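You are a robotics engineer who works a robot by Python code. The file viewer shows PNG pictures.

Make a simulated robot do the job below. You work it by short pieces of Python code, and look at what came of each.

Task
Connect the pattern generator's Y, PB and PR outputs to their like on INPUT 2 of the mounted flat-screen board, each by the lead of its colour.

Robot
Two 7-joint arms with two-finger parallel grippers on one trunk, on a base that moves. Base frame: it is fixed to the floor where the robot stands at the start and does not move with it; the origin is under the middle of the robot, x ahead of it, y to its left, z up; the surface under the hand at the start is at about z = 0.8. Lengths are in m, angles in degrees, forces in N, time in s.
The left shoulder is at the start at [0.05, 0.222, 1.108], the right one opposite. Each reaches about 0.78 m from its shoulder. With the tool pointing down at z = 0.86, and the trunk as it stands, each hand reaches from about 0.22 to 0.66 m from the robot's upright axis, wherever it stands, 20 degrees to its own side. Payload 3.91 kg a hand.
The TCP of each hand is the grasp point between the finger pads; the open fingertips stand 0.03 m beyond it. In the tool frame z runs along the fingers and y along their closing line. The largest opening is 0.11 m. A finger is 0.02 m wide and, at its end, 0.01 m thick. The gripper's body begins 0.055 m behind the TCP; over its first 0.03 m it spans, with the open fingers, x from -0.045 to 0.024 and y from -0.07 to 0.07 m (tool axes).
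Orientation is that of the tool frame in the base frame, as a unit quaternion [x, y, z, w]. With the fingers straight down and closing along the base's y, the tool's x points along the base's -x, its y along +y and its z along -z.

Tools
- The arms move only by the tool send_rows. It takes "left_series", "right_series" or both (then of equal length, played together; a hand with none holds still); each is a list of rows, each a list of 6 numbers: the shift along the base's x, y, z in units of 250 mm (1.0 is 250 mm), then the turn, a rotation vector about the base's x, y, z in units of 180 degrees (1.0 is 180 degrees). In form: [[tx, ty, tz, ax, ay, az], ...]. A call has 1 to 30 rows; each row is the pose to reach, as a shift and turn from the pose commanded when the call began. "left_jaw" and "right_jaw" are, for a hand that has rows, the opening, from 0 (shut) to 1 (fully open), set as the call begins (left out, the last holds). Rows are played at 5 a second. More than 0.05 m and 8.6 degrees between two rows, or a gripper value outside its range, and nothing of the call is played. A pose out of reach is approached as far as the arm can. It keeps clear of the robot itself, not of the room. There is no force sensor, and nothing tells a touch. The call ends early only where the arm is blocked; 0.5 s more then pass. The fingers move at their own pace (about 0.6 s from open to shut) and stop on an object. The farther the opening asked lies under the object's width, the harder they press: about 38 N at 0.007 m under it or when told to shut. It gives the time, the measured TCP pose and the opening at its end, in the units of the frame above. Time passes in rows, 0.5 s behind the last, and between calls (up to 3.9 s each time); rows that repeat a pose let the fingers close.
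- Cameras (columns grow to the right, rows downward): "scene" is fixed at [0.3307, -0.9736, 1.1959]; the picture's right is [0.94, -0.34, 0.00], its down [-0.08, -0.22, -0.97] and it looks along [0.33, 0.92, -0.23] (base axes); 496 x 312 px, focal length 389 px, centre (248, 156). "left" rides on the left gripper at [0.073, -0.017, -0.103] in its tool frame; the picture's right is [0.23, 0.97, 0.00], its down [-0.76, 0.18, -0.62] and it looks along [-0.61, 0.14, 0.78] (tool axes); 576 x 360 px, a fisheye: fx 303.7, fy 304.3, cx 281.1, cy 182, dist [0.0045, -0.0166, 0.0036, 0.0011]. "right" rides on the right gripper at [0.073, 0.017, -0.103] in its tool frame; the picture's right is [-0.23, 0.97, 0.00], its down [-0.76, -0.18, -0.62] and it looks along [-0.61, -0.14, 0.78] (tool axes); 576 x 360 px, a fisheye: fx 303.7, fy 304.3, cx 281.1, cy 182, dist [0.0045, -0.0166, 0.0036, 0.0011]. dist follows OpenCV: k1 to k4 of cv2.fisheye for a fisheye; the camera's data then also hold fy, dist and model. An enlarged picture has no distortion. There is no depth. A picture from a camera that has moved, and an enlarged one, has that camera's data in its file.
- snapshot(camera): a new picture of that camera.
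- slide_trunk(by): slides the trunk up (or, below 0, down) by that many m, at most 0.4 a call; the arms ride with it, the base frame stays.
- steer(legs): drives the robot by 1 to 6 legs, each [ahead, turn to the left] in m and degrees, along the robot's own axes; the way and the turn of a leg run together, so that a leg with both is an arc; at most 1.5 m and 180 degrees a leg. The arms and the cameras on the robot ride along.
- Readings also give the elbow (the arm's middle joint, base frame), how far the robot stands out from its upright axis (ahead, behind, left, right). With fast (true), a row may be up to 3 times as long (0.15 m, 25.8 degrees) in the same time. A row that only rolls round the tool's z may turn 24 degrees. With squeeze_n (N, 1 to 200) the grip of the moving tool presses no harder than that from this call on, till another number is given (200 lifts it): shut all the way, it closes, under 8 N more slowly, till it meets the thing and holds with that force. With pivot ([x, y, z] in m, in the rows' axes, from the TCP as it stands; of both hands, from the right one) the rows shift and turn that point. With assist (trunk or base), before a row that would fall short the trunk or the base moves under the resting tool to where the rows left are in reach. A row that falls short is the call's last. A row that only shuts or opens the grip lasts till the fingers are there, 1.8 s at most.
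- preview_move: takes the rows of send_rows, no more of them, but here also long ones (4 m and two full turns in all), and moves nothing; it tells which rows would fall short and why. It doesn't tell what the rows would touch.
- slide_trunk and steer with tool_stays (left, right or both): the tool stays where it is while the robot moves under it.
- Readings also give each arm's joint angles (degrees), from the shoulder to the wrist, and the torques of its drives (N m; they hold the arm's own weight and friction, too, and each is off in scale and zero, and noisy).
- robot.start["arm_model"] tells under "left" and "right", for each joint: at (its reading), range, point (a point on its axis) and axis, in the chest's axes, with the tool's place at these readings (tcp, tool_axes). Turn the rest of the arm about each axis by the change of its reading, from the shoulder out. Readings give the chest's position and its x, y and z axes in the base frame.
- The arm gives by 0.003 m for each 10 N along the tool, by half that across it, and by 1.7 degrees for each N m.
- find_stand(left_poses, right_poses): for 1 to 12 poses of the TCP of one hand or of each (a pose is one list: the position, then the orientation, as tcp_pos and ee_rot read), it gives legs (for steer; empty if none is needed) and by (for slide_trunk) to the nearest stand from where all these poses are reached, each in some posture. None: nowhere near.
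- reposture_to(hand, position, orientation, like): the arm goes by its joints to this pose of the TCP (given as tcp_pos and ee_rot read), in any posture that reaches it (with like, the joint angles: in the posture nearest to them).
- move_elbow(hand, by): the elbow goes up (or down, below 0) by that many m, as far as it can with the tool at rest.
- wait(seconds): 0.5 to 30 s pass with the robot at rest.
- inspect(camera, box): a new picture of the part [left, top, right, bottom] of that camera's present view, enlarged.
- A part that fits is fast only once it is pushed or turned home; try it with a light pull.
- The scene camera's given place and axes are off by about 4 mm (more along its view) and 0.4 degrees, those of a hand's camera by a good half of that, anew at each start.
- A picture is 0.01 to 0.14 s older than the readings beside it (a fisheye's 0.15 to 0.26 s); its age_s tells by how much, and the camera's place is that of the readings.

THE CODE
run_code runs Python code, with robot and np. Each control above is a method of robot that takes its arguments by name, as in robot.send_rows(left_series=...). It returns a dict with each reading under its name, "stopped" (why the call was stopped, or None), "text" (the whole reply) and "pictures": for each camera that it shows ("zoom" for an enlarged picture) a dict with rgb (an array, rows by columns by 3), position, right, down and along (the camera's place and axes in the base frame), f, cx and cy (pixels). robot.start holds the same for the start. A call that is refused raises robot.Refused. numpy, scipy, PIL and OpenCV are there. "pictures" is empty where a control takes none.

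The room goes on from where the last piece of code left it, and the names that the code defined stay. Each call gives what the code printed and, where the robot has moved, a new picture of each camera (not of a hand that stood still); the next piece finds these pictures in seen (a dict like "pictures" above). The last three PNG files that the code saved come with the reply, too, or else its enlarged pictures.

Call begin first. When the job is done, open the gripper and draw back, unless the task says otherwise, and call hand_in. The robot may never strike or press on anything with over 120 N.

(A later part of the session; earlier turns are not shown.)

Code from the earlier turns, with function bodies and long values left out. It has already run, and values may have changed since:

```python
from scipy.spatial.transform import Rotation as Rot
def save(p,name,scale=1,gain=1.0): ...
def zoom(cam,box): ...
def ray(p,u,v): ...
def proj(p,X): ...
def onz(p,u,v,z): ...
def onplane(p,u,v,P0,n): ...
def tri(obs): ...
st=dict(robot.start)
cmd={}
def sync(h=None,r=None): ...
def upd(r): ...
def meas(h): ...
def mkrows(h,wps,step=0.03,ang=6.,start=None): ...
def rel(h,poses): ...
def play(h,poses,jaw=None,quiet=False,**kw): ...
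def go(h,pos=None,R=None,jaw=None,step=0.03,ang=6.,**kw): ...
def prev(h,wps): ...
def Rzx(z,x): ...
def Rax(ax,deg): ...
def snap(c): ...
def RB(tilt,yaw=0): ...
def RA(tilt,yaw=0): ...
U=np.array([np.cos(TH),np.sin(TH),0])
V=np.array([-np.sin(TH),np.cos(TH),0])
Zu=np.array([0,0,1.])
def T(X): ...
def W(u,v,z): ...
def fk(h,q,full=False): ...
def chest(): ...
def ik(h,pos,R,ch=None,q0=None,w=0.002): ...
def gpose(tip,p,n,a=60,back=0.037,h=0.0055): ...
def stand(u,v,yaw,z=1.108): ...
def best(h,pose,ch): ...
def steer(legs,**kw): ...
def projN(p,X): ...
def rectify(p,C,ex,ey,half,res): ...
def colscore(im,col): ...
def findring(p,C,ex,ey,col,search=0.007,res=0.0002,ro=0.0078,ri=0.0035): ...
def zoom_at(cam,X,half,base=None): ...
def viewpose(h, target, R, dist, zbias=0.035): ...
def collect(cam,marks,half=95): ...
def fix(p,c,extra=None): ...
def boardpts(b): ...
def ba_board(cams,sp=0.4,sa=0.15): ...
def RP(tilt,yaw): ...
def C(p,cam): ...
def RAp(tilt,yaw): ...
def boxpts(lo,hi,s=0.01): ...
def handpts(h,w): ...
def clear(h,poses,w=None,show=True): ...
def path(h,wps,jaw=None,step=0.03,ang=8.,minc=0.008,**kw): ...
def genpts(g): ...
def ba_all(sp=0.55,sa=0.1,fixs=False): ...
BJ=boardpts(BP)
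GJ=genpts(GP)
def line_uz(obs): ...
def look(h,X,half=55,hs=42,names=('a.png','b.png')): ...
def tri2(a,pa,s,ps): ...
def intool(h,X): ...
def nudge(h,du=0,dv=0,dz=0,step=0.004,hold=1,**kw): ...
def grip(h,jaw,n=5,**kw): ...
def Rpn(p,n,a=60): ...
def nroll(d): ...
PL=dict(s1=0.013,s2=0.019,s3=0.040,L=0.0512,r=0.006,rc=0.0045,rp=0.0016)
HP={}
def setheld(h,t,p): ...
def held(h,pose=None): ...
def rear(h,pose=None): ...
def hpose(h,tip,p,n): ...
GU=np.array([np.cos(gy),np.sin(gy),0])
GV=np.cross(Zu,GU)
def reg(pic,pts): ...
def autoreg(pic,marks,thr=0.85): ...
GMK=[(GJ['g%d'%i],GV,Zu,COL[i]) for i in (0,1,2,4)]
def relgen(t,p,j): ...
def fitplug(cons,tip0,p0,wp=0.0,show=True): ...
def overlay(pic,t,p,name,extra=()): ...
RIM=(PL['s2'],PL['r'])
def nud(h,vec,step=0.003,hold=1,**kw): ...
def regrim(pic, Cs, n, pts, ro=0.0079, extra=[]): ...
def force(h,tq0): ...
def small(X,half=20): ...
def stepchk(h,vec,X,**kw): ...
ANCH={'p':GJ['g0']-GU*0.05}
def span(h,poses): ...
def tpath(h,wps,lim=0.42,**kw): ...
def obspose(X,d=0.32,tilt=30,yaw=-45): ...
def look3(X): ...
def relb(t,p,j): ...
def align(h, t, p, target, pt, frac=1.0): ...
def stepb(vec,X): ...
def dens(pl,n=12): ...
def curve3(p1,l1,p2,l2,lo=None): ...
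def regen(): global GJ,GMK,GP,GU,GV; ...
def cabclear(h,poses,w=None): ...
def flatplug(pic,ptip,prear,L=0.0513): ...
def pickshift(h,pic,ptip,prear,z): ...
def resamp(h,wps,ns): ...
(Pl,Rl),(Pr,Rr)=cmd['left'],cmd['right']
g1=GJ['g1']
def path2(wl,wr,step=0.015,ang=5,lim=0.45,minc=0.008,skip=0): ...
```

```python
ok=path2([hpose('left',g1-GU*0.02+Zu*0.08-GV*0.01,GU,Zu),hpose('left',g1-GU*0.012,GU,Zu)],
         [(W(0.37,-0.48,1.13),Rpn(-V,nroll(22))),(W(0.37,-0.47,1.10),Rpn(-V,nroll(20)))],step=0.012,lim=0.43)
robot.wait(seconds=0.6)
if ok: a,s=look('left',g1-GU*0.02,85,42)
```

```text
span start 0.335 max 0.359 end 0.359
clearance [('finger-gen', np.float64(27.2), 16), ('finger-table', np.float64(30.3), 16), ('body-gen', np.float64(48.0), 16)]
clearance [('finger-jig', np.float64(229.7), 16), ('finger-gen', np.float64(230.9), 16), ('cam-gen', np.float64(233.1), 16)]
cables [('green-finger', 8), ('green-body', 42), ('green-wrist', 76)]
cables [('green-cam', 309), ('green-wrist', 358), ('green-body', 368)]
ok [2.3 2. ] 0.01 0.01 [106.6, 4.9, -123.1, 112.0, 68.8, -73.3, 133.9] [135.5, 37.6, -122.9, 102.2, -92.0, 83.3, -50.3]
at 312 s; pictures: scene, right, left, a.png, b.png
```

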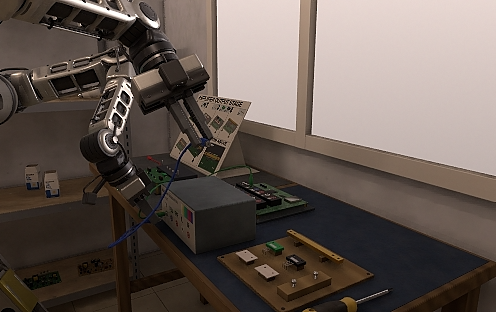

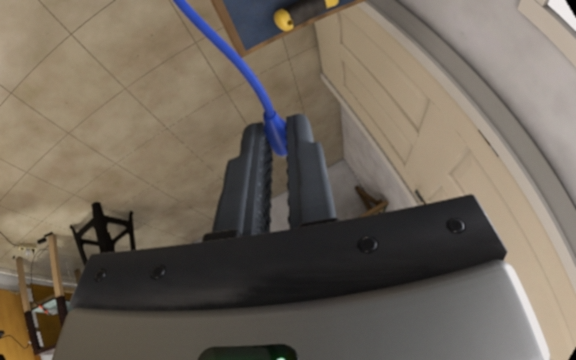

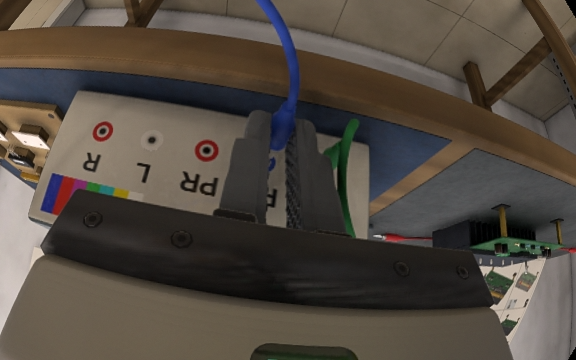

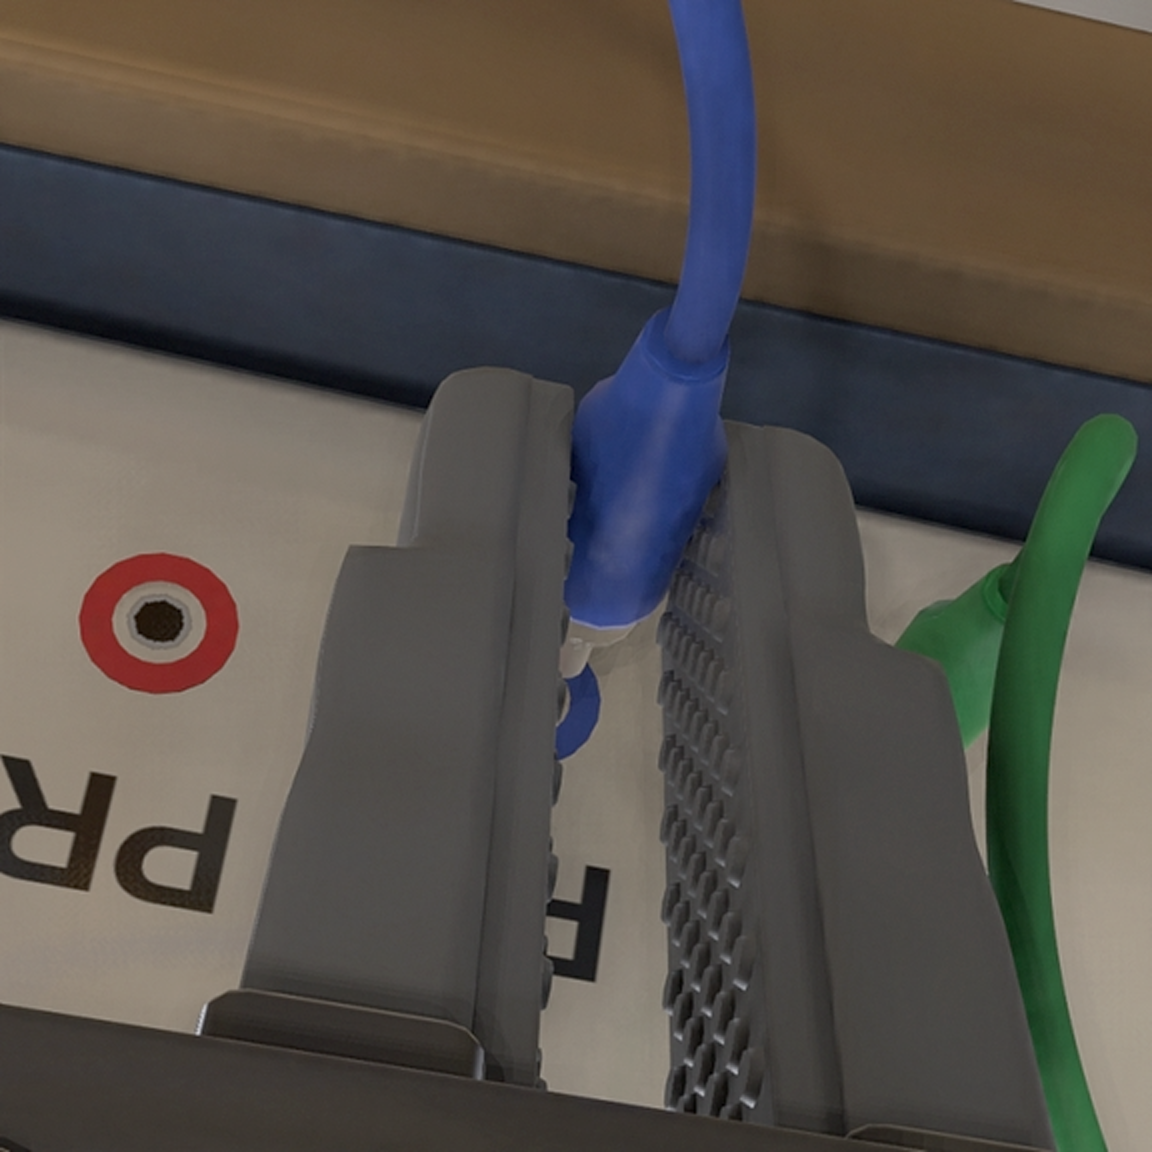

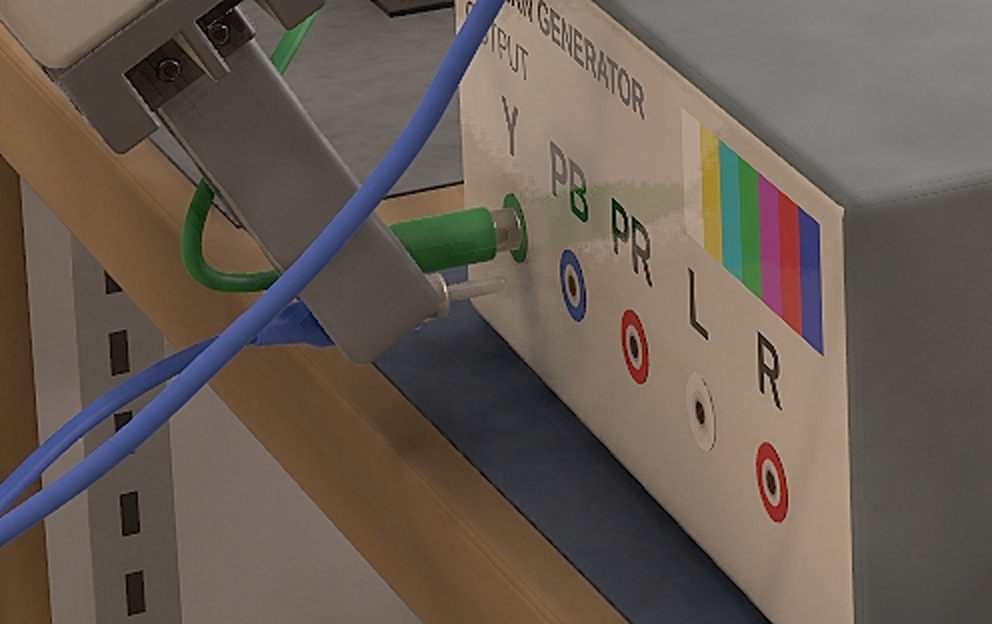

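```python
g2=GJ['g2']
ar=regrim(a,None,GU,[(g1,600,703),(g1,560,759),(g1,590,735)],ro=0.0075,extra=[(g2,159,622)]); sr=reg(s,autoreg(s,GMK[1:]))
t0,p0=held('left'); relgen(t0,p0,'g1')
t,p=fitplug([(ar,'pt',PL['L'],686,345),(ar,'rim',RIM,572,621),(ar,'rim',RIM,610,628),(ar,'rim',RIM,650,614),(ar,'sil',0.0016,588,655),(sr,'pt',0,507,283),(sr,'sil',0,440,295),(sr,'sil',0.0030,256,344)],t0,p0)
relgen(t,p,'g1'); overlay(ar,t,p,'a.png',[g1]); overlay(sr,t,p,'b.png',[g1])
```

```text
regrim [-1.06  0.71  0.07  7.35] [ 0.2 -0.5 -0.   0.  -0.5]
reg shift [ 0.   -0.01  0.06] resid [-0.2 -0.2  0.1  0.2  0.1 -0. ]
tip rel jack: in -12.16  left 2.16  up -0.07 | yaw-left 0.02 pitch-up -0.10
resid px [ 0.1  0.4  0.2 -1.5 -0.2  0.4 -1.9  1.  -1.1 -2.2]
tip rel jack: in -13.48  left 1.88  up 2.46 | yaw-left 0.71 pitch-up -0.95
at 312 s; pictures: a.png, b.png
```

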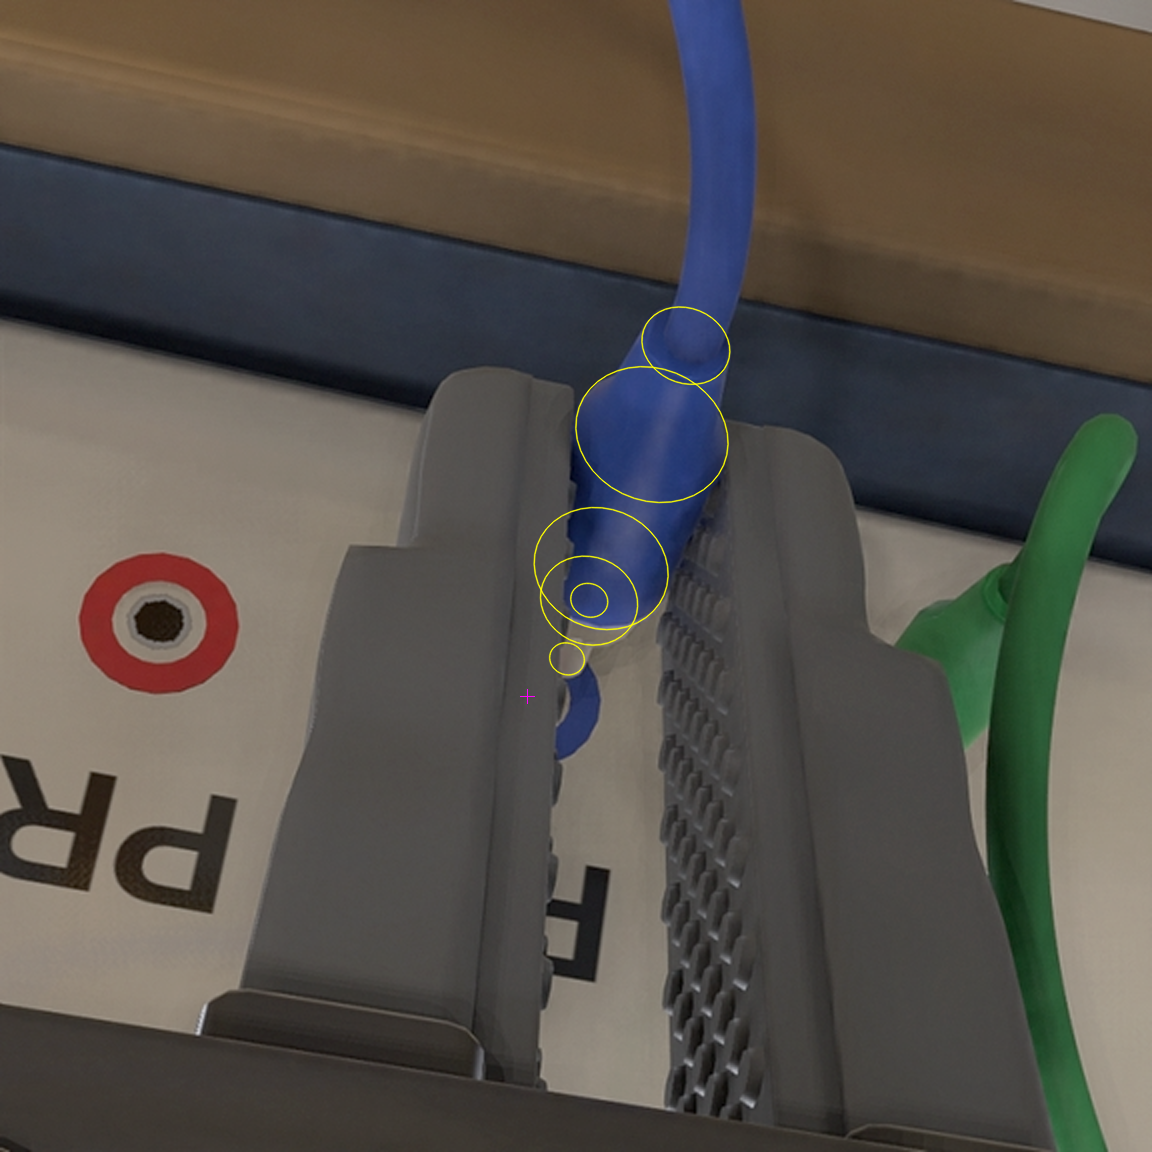

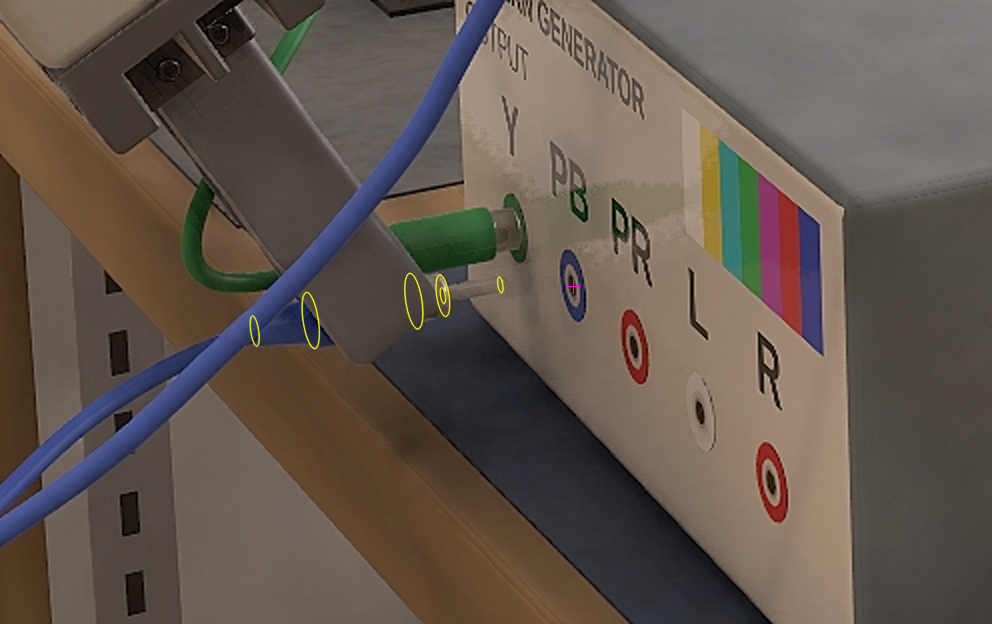

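```python
align('left',t,p,g1-GU*0.003,GU,frac=0.7)
a,s=look('left',g1-GU*0.012,85,42)
```

```text
left tip in tool [-0.0238 -0.0009  0.0408] dir [-0.8598  0.0046  0.5106] a=59.3 yaw=0.3
left at [ 0.4151 -0.1003  0.8583] err mm [-0.6  0.4  0.3] deg 0.1 grip 0.01 q [106.0, 5.0, -123.8, 110.3, 67.9, -72.7, 132.2]
at 313 s; pictures: scene, left, a.png, b.png
```

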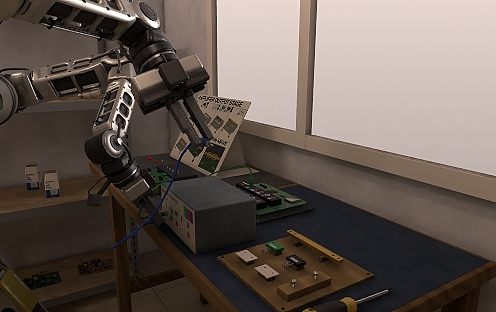

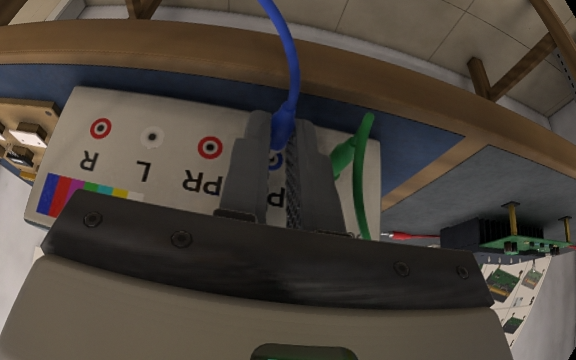

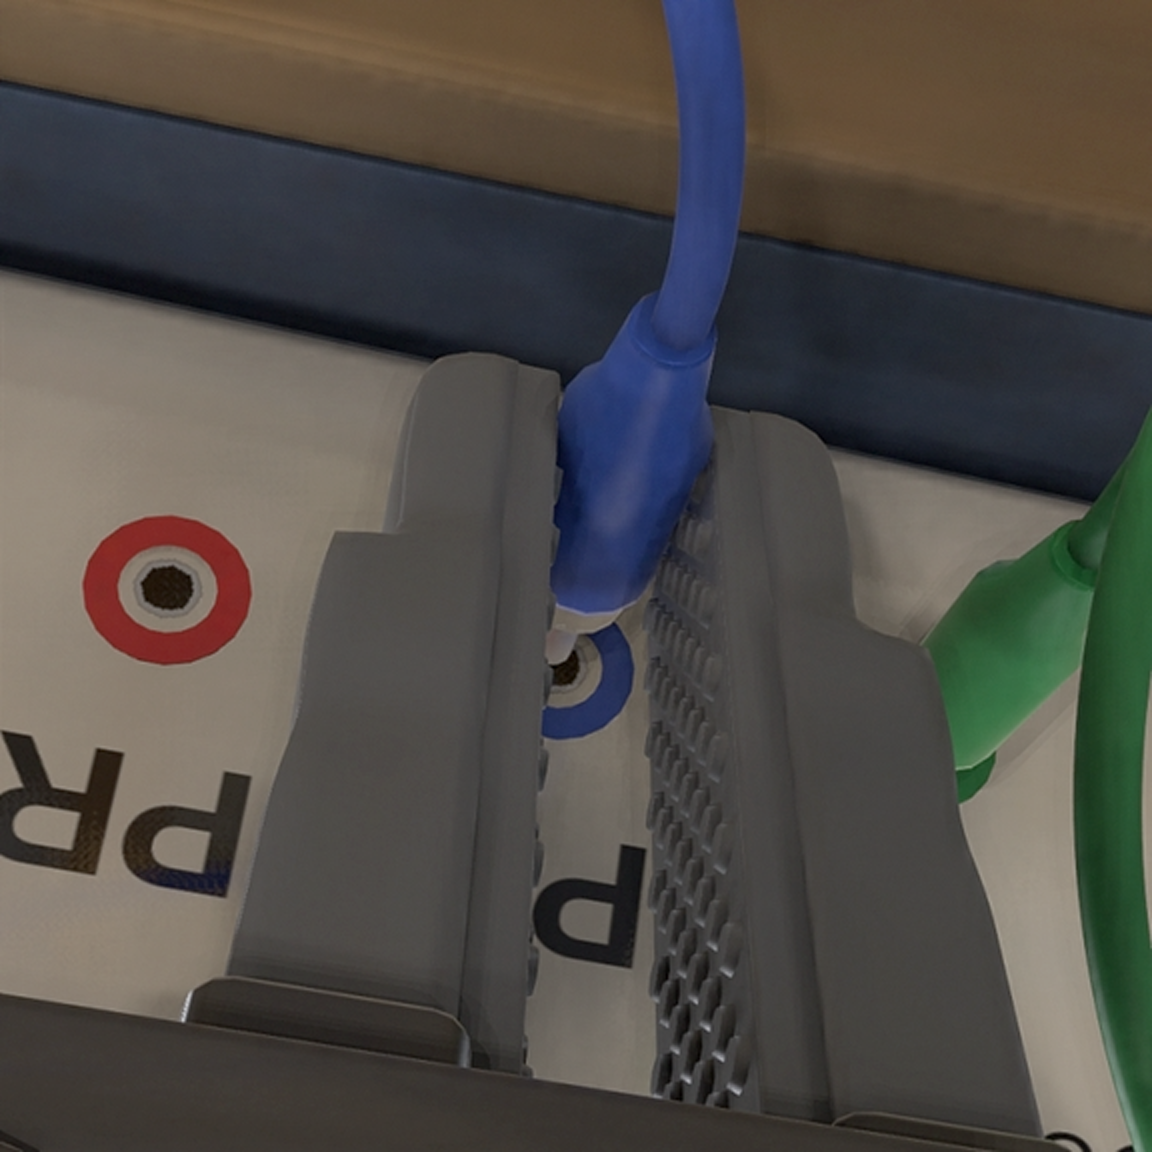

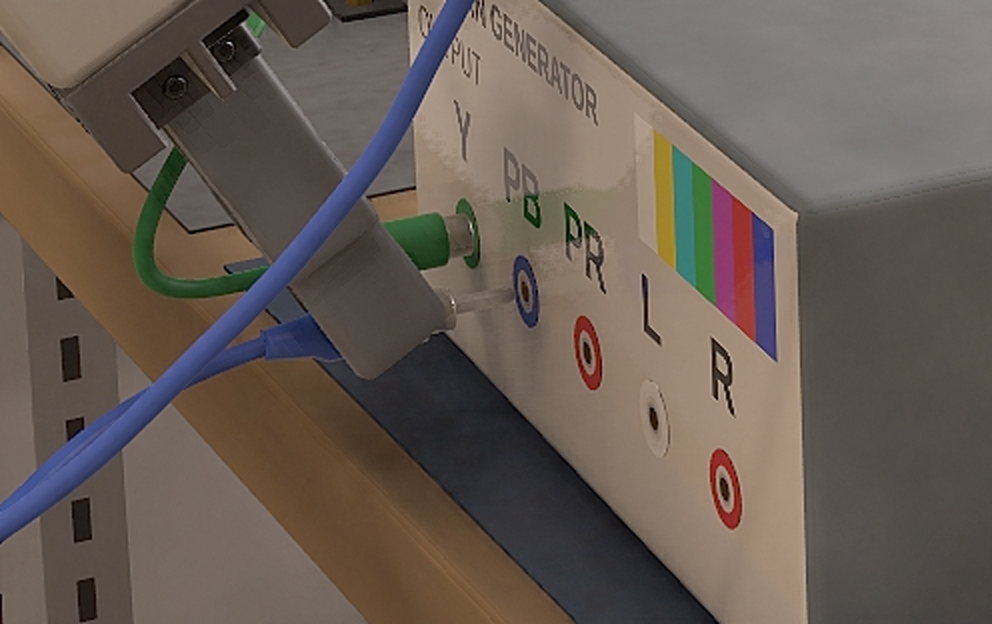

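```python
ar=reg(a,[(g1,554,666),(g2,167,589)]); sr=reg(s,autoreg(s,GMK[2:]))
t0,p0=held('left')
t,p=fitplug([(ar,'pt',PL['L'],674,330),(ar,'rim',RIM,558,606),(ar,'rim',RIM,596,613),(ar,'rim',RIM,637,599),(ar,'sil',0.0016,575,641),(sr,'pt',0,517,294),(sr,'pt',PL['L'],268,345)],t0,p0)
relgen(t,p,'g1')
d=g1-t; lat=d-GU*(d@GU); print(T(lat)*1000)
if np.linalg.norm(lat)<0.0018:
    nud('left',lat*1000,hold=2)
    tq0=np.array(st['left_joint torques']); ims=[]
    for dd in (5,4,4,4):
        if not stepchk('left',GU*dd,g1-GU*0.015): break
        if T(force('left',tq0))[0]>12: break
    save(np.vstack(ims),'a.png',1.0,1.4)
```

```text
reg shift [-1.21 -0.87 -0.34] resid [ 0.6 -0.6 -0.6  0.5]
reg shift [ 0.03  0.04 -0.02] resid [ 0.1  0.2 -0.1 -0.2]
resid px [-0.1  0.2  0.5 -2.  -0.6  0.4 -0.6  2.3 -0.6  2.3]
tip rel jack: in -2.19  left -0.66  up -0.40 | yaw-left 0.06 pitch-up 0.20
[0.0137 0.6572 0.4022]
left at [ 0.4151 -0.1004  0.8584] err mm [-0.4 -0.4  0. ] deg 0.1 grip 0.01 q [106.1, 5.0, -123.8, 110.3, 67.9, -72.7, 132.2]
lag [-1.4  0.9  0.4] F [ 1.7 -0.8 -0.4] tcp [ 389.3 -183.4  858.8] None
lag [-3.7  1.3 -0.9] F [ 3.7 -1.7  1.8] tcp [ 391.  -183.1  857.5] None
lag [-2.   0.  -0.6] F [ 6.1 -2.7  0.5] tcp [ 396.6 -184.5  857.8] None
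lag [-3.6  1.   1.1] F [11.  -4.2  0.6] tcp [ 399.1 -183.6  859.5] None
at 318 s; pictures: scene, left, a.png
```

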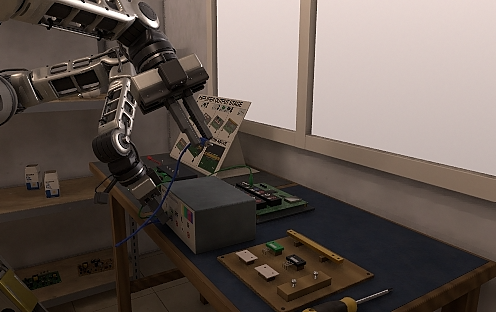

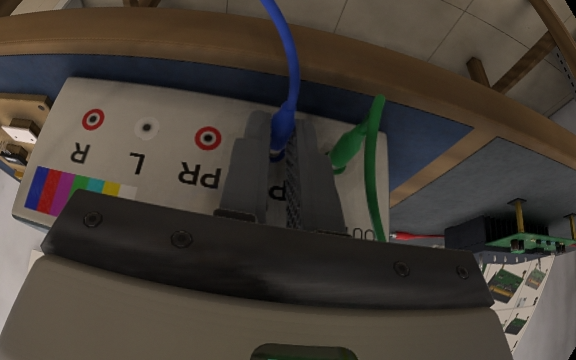

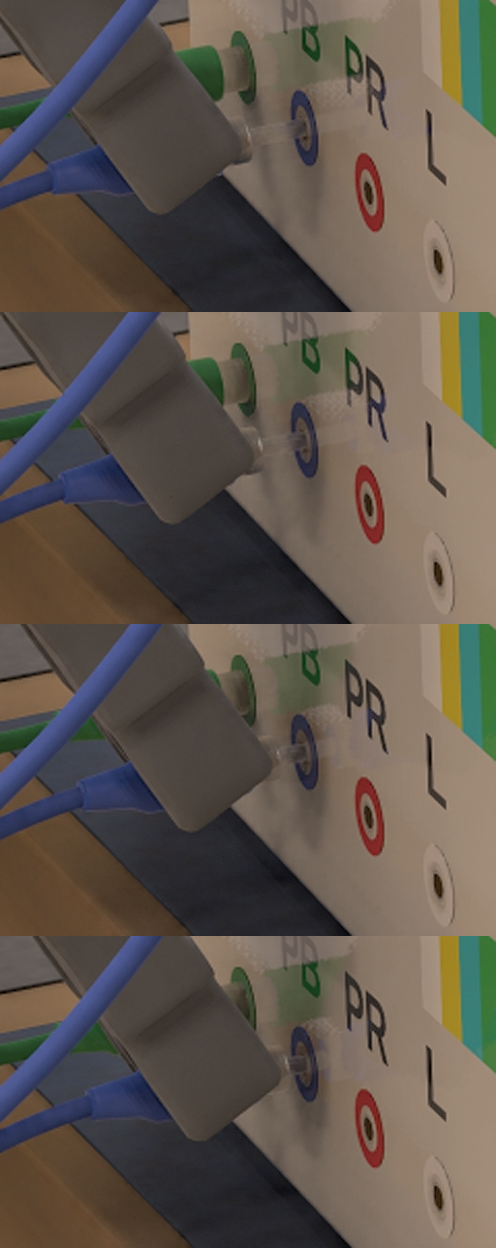

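```python
ims=[]
for dd,dl in ((2,0.7),(2,0.3),(2,0),(1.5,0)):
    if not stepchk('left',GU*dd+GV*dl,g1-GU*0.015): break
    if T(force('left',tq0))[0]>14.5: break
save(np.vstack(ims),'a.png',1.0,1.4)
```

```text
lag [-5.2  0.5  1.1] F [12.4 -3.5 -0.9] tcp [ 399.5 -183.5  859.5] None
lag [-5.1  0.2 -0.8] F [ 9.4 -1.4 -0.2] tcp [ 401.6 -183.5  857.6] None
lag [-5.8  0.2 -0.6] F [11.1 -0.6  0. ] tcp [ 402.8 -183.6  857.8] None
lag [-7.2  0.2 -0.5] F [13.2 -1.2  0.3] tcp [ 402.9 -183.6  857.9] None
at 320 s; pictures: scene, left, a.png
```

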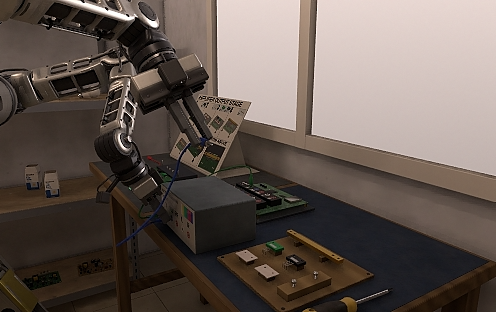

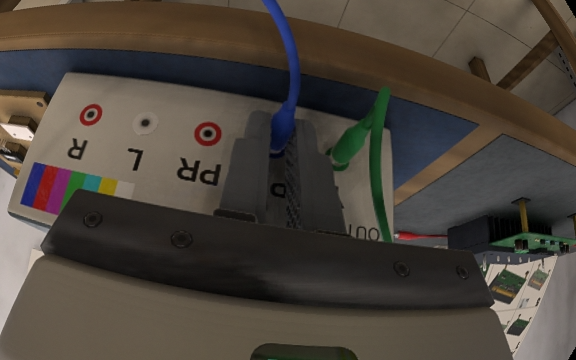

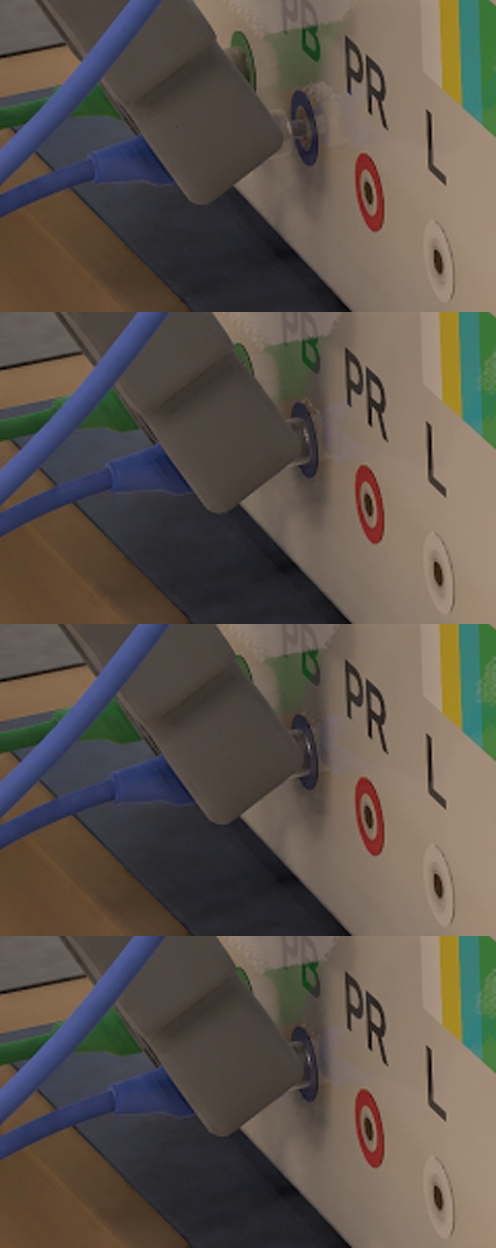

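```python
ims=[]
stepchk('left',GU*1.0,g1-GU*0.015)
stepchk('left',-GU*8.2,g1-GU*0.015)
stepchk('left',-GU*2.5,g1-GU*0.015)
stepchk('left',GU*3.8,g1-GU*0.015)
save(np.vstack(ims),'c.png',1.0,1.4)
grip('left',0.17,4)
P,R=cmd['left']; zt=R.apply([0,0,1])
play('left',mkrows('left',[(P-zt*0.02+Zu*0.01,R),(P-zt*0.05+Zu*0.04-GV*0.003,R)],0.008))
HP['left']=None; ANCH['p']=g1-GU*0.05
a,s=look('left',g1-GU*0.02,90,42)
```

```text
lag [-8.2  0.2 -0.4] F [18.1 -2.9 -1.9] tcp [ 402.9 -183.6  858. ] None
lag [-0.3 -0.  -0.7] F [ 3.3 -0.6  2.5] tcp [ 402.7 -183.6  857.7] None
lag [ 2.1  0.  -1. ] F [-3.   2.2  4.2] tcp [ 402.5 -183.5  857.4] None
lag [-1.7  0.  -0.8] F [2.5 0.6 3. ] tcp [ 402.6 -183.6  857.6] None
left at [ 0.4327 -0.0962  0.8599] err mm [-0.9 -0.6  1.5] deg 0.3 grip 0.0192 q [106.6, 6.7, -124.5, 108.6, 68.0, -70.8, 129.1]
left at [ 0.41   -0.1032  0.9428] err mm [ 0.8 -0.1  1.4] deg 0.4 grip 0.0192 q [116.3, 8.5, -116.1, 113.9, 79.2, -76.6, 126.2]
at 328 s; pictures: scene, left, c.png, a.png, b.png
```

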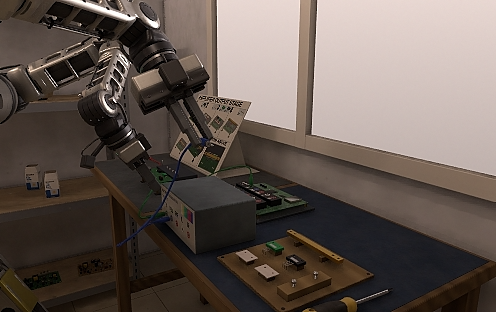

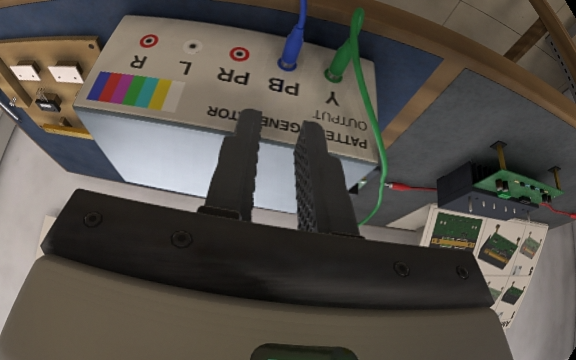

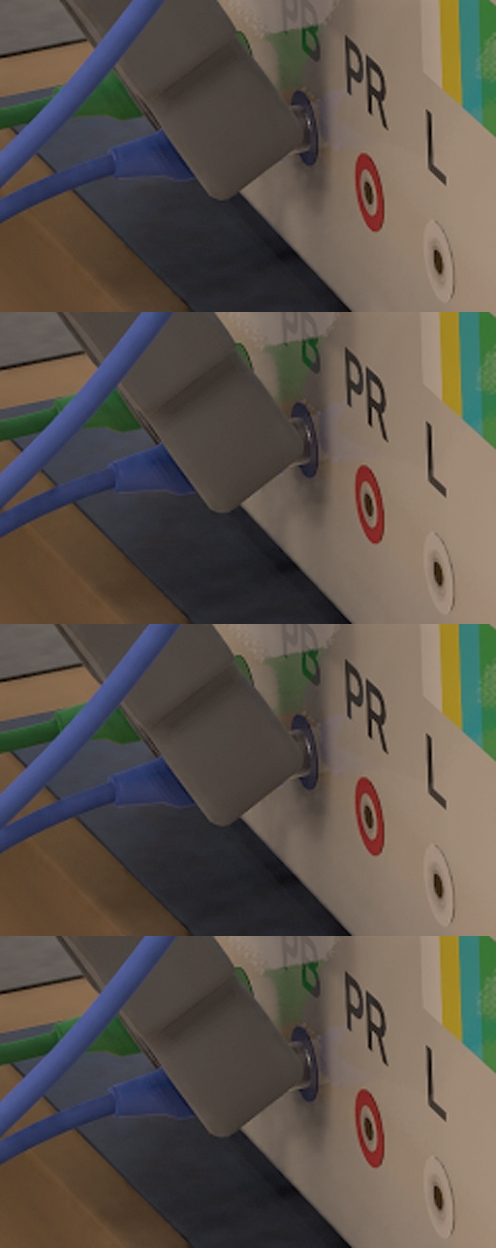

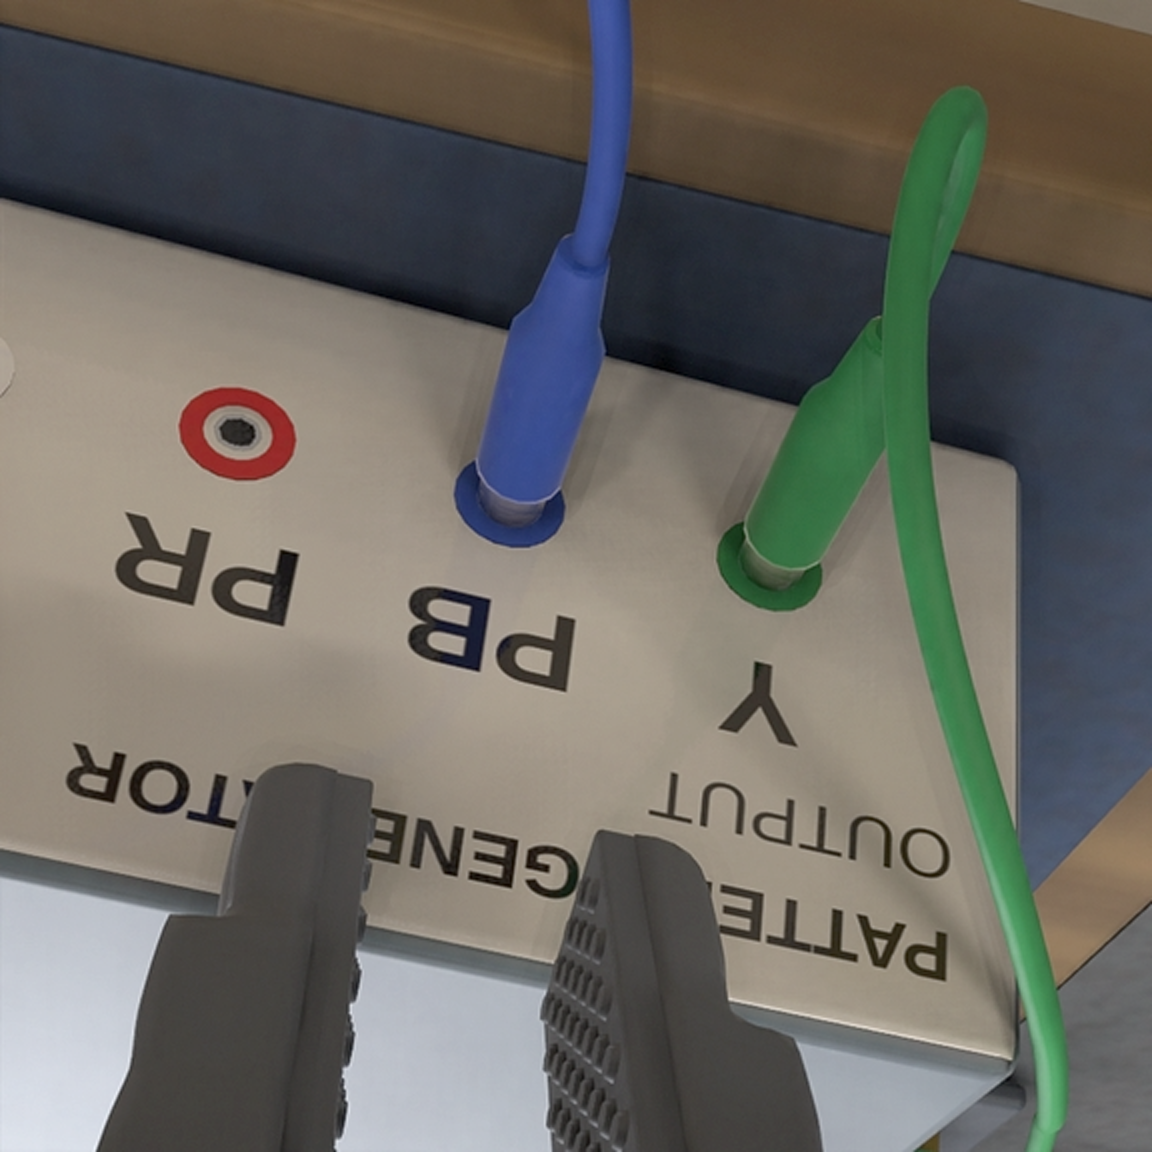

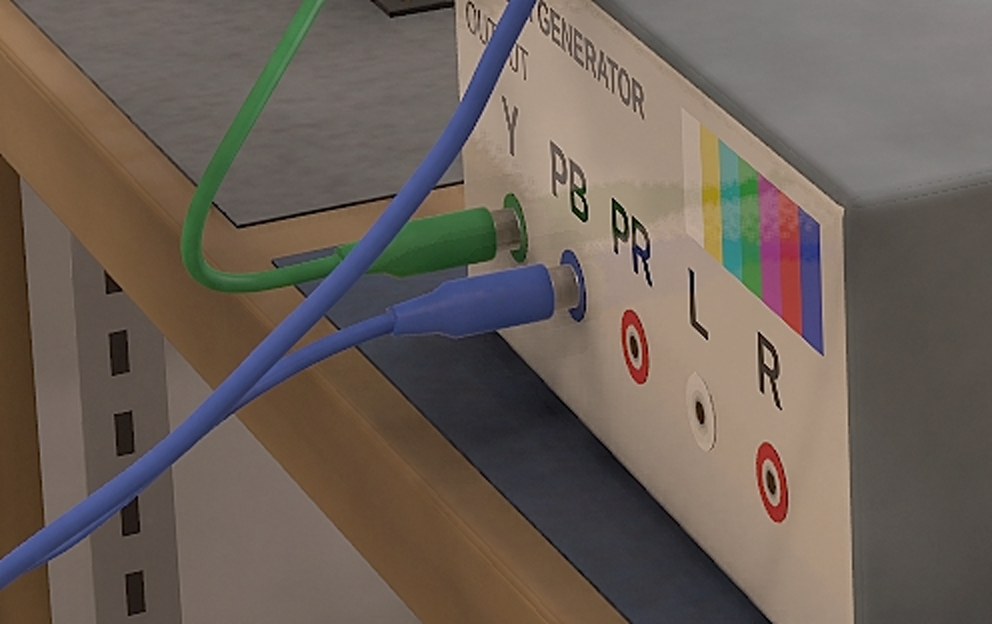

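```python
ok=path('left',[(W(0.37,-0.16,1.02),RAp(15,-20)),(W(0.42,0.0,1.08),RAp(0,-70))],step=0.02)
ok=ok and tpath('right',[(W(0.33,-0.44,1.12),Rpn(-V-0.4*U,nroll(5)))],step=0.015)
if ok: r=steer([[0,22.5]])
print(T(cmd['left'][0]),T(cmd['right'][0]),span('right',[cmd['right']]))
ok=ok and tpath('right',[hpose('right',W(0.43,-0.22,1.10),-V-0.6*Zu,Zu-0.6*V),hpose('right',W(0.43,-0.06,1.10),-Zu,-V)],step=0.015,ang=5)
save(snap('scene'),'a.png',2,1.3)
```

```text
clearance [('finger-gen', np.float64(41.6), 0), ('body-gen', np.float64(124.2), 0), ('finger-table', np.float64(126.2), 0)]
left at [0.4083 0.0887 1.0806] err mm [-2.5  1.4  0.6] deg 0.3 grip 0.0192 q [121.7, 53.3, -97.7, 112.4, 114.4, -99.1, 11.8]
max span 0.356
clearance [('finger-gen', np.float64(232.8), 0), ('finger-jig', np.float64(238.3), 0), ('cam-gen', np.float64(238.5), 0)]
right at [ 0.4158 -0.3606  1.1202] err mm [1.5 1.2 0.2] deg 0.3 grip 0.01 q [135.3, 27.2, -121.8, 90.6, -73.5, 104.3, -41.1]
stopped None robot uv [-0.0086 -0.0525] yaw rel 0.6999999999999993 chest [-0.0089 -0.0535  1.1148]
[0.3648 0.1633 1.08  ] [ 0.4527 -0.2788  1.1198] 0.27967908250752344
max span 0.357
clearance [('finger-gen', np.float64(189.0), 0), ('body-gen', np.float64(230.5), 18), ('wrist-gen', np.float64(248.1), 18)]
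right at [0.4378 0.0055 1.1441] err mm [-0.3 -0.   0.2] deg 0.2 grip 0.01 q [110.0, 45.7, -92.6, 100.1, -35.8, 51.1, -45.1]
at 339 s; pictures: scene, right, left, a.png
```

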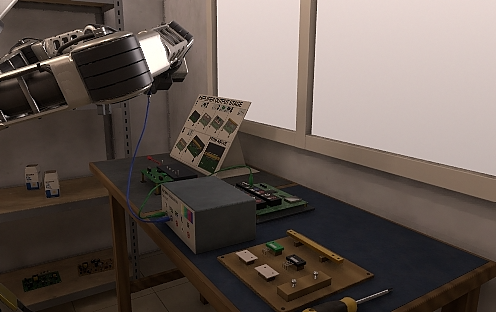

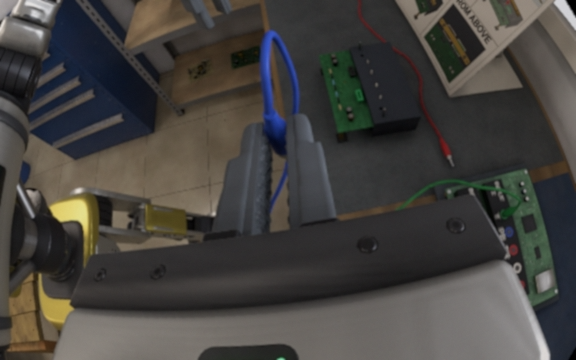

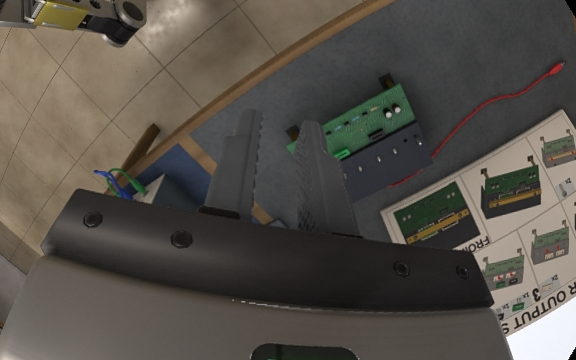

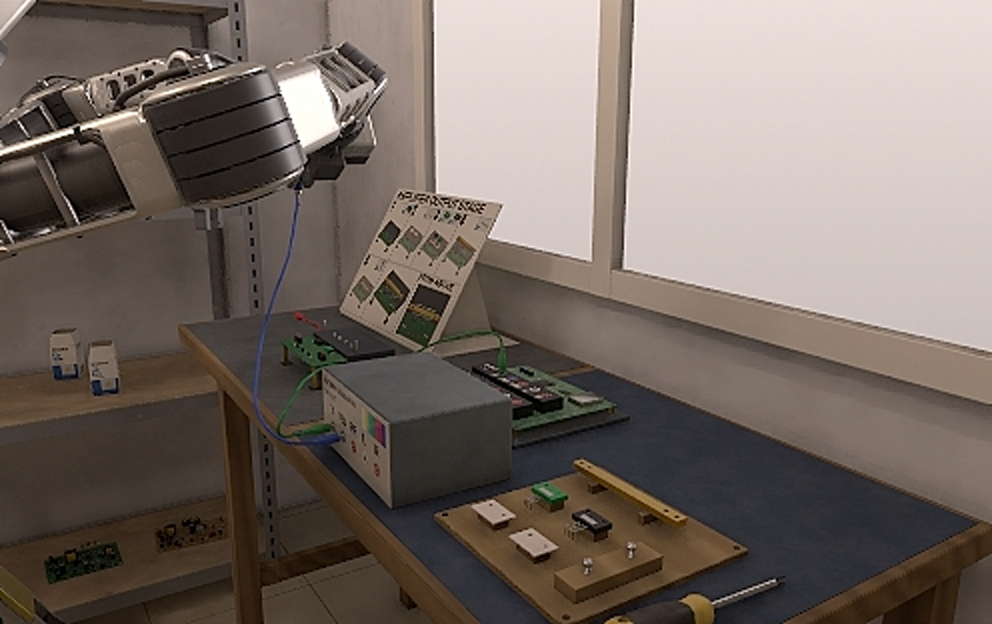

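```python
b1=BJ['b1']
ok=tpath('right',[hpose('right',W(0.46,-0.08,0.99),-Zu,-V)],step=0.015)
if ok: r=steer([[0.17,0]])
print('span',span('right',[cmd['right']]))
save(snap('scene'),'a.png',2,1.3)
wps=[hpose('right',W(0.68,-0.115,0.955),-Zu,-V),hpose('right',W(0.705,-0.135,0.92),-Zu,-V),hpose('right',b1+Zu*0.04-V*0.008,-Zu,-V),hpose('right',b1+Zu*0.015,-Zu,-V)]
cabclear('right',mkrows('right',wps,0.01))
```

```text
max span 0.331
clearance [('finger-gen', np.float64(109.3), 7), ('body-gen', np.float64(120.5), 7), ('wrist-gen', np.float64(138.1), 7)]
right at [ 0.4711 -0.0079  1.0343] err mm [-0.5 -0.1  0.4] deg 0.3 grip 0.01 q [95.2, 47.2, -94.5, 97.4, -38.5, 47.4, -59.4]
stopped None robot uv [ 0.1589 -0.0533] yaw rel 0.5999999999999996 chest [ 0.1585 -0.0524  1.1174]
span 0.34979146111720366
cables [('green-finger', 25), ('green-body', 105), ('green-wrist', 140)]
at 343 s; pictures: scene, right, left, a.png
```

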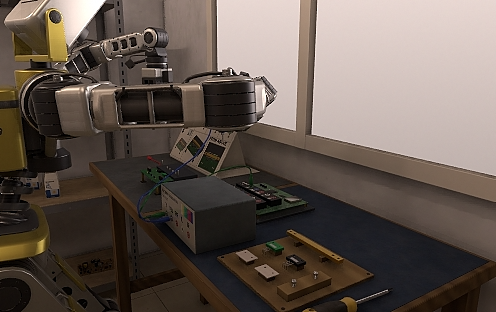

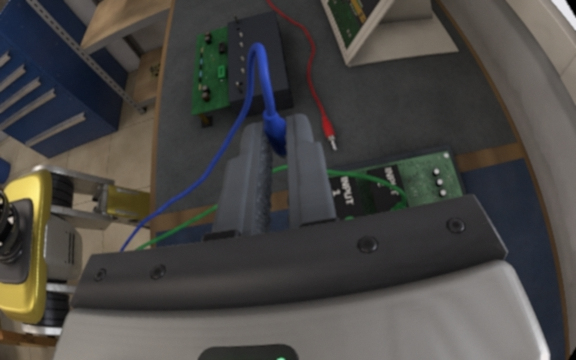

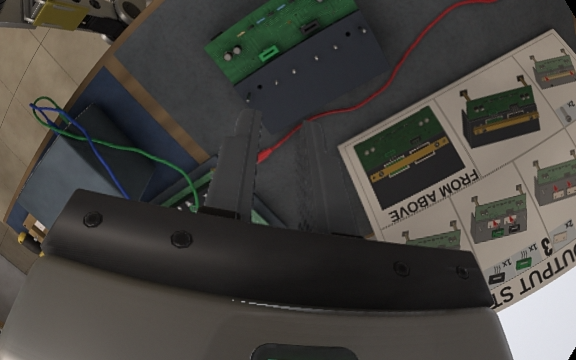

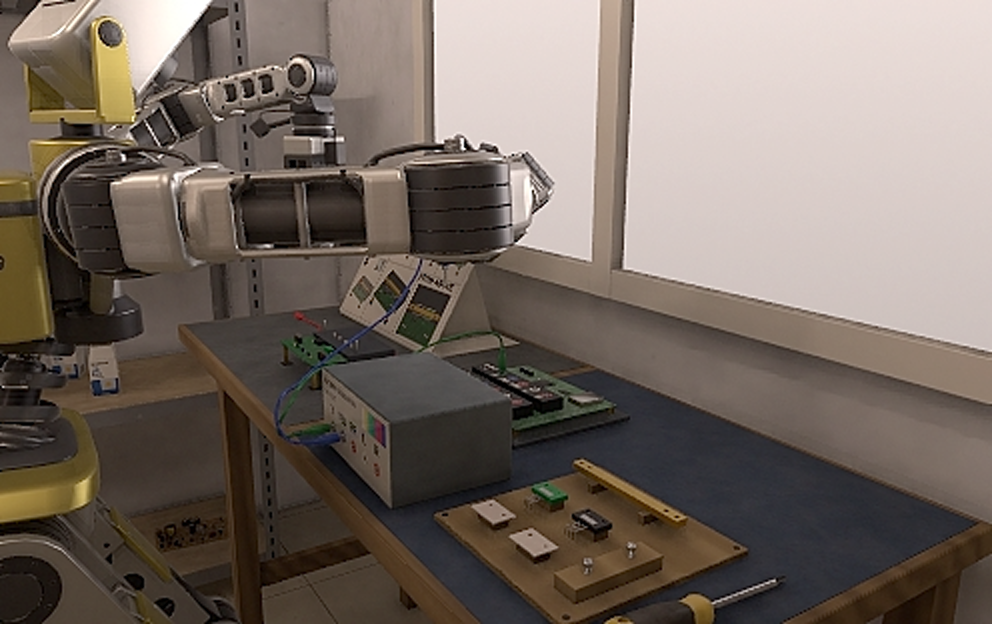

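```python
ok=tpath('right',wps,step=0.01)
po=obspose(b1+Zu*0.02,yaw=-40); cabclear('left',[po],0.05)
ok=ok and path('left',[po],jaw=0.45,step=0.02)
print(T(st['right_elbow']))
if st['right_elbow'][2]<1.10:
    r=upd(robot.move_elbow(hand='right',by=float(1.125-st['right_elbow'][2]))); print(T(st['right_elbow']))
upd(robot.wait(seconds=1))
o,a,s=look3(b1+Zu*0.02)
```

```text
max span 0.362
clearance [('finger-board', np.float64(36.5), 20), ('body-board', np.float64(48.8), 20), ('body-gen', np.float64(57.9), 19)]
right at [0.7279 0.0046 0.8996] err mm [ 0.4 -1.7 -0.6] deg 0.3 grip 0.01 q [77.2, 35.9, -91.3, 63.8, -33.7, 58.6, -86.1]
cables [('green-finger', 75), ('green-body', 139), ('green-cam', 163)]
clearance [('finger-gen', np.float64(65.1), 11), ('finger-board', np.float64(119.2), 11), ('finger-amp', np.float64(122.4), 8)]
left at [0.5851 0.0848 0.9893] err mm [ 0.1 -2.8  0.4] deg 0.2 grip 0.0497 q [106.6, 29.7, -100.6, 115.2, 79.5, -61.1, 50.1]
[ 0.459  -0.4293  1.0599]
[ 0.4712 -0.4137  1.1208]
at 353 s; pictures: scene, right, left, c.png, a.png, b.png
```

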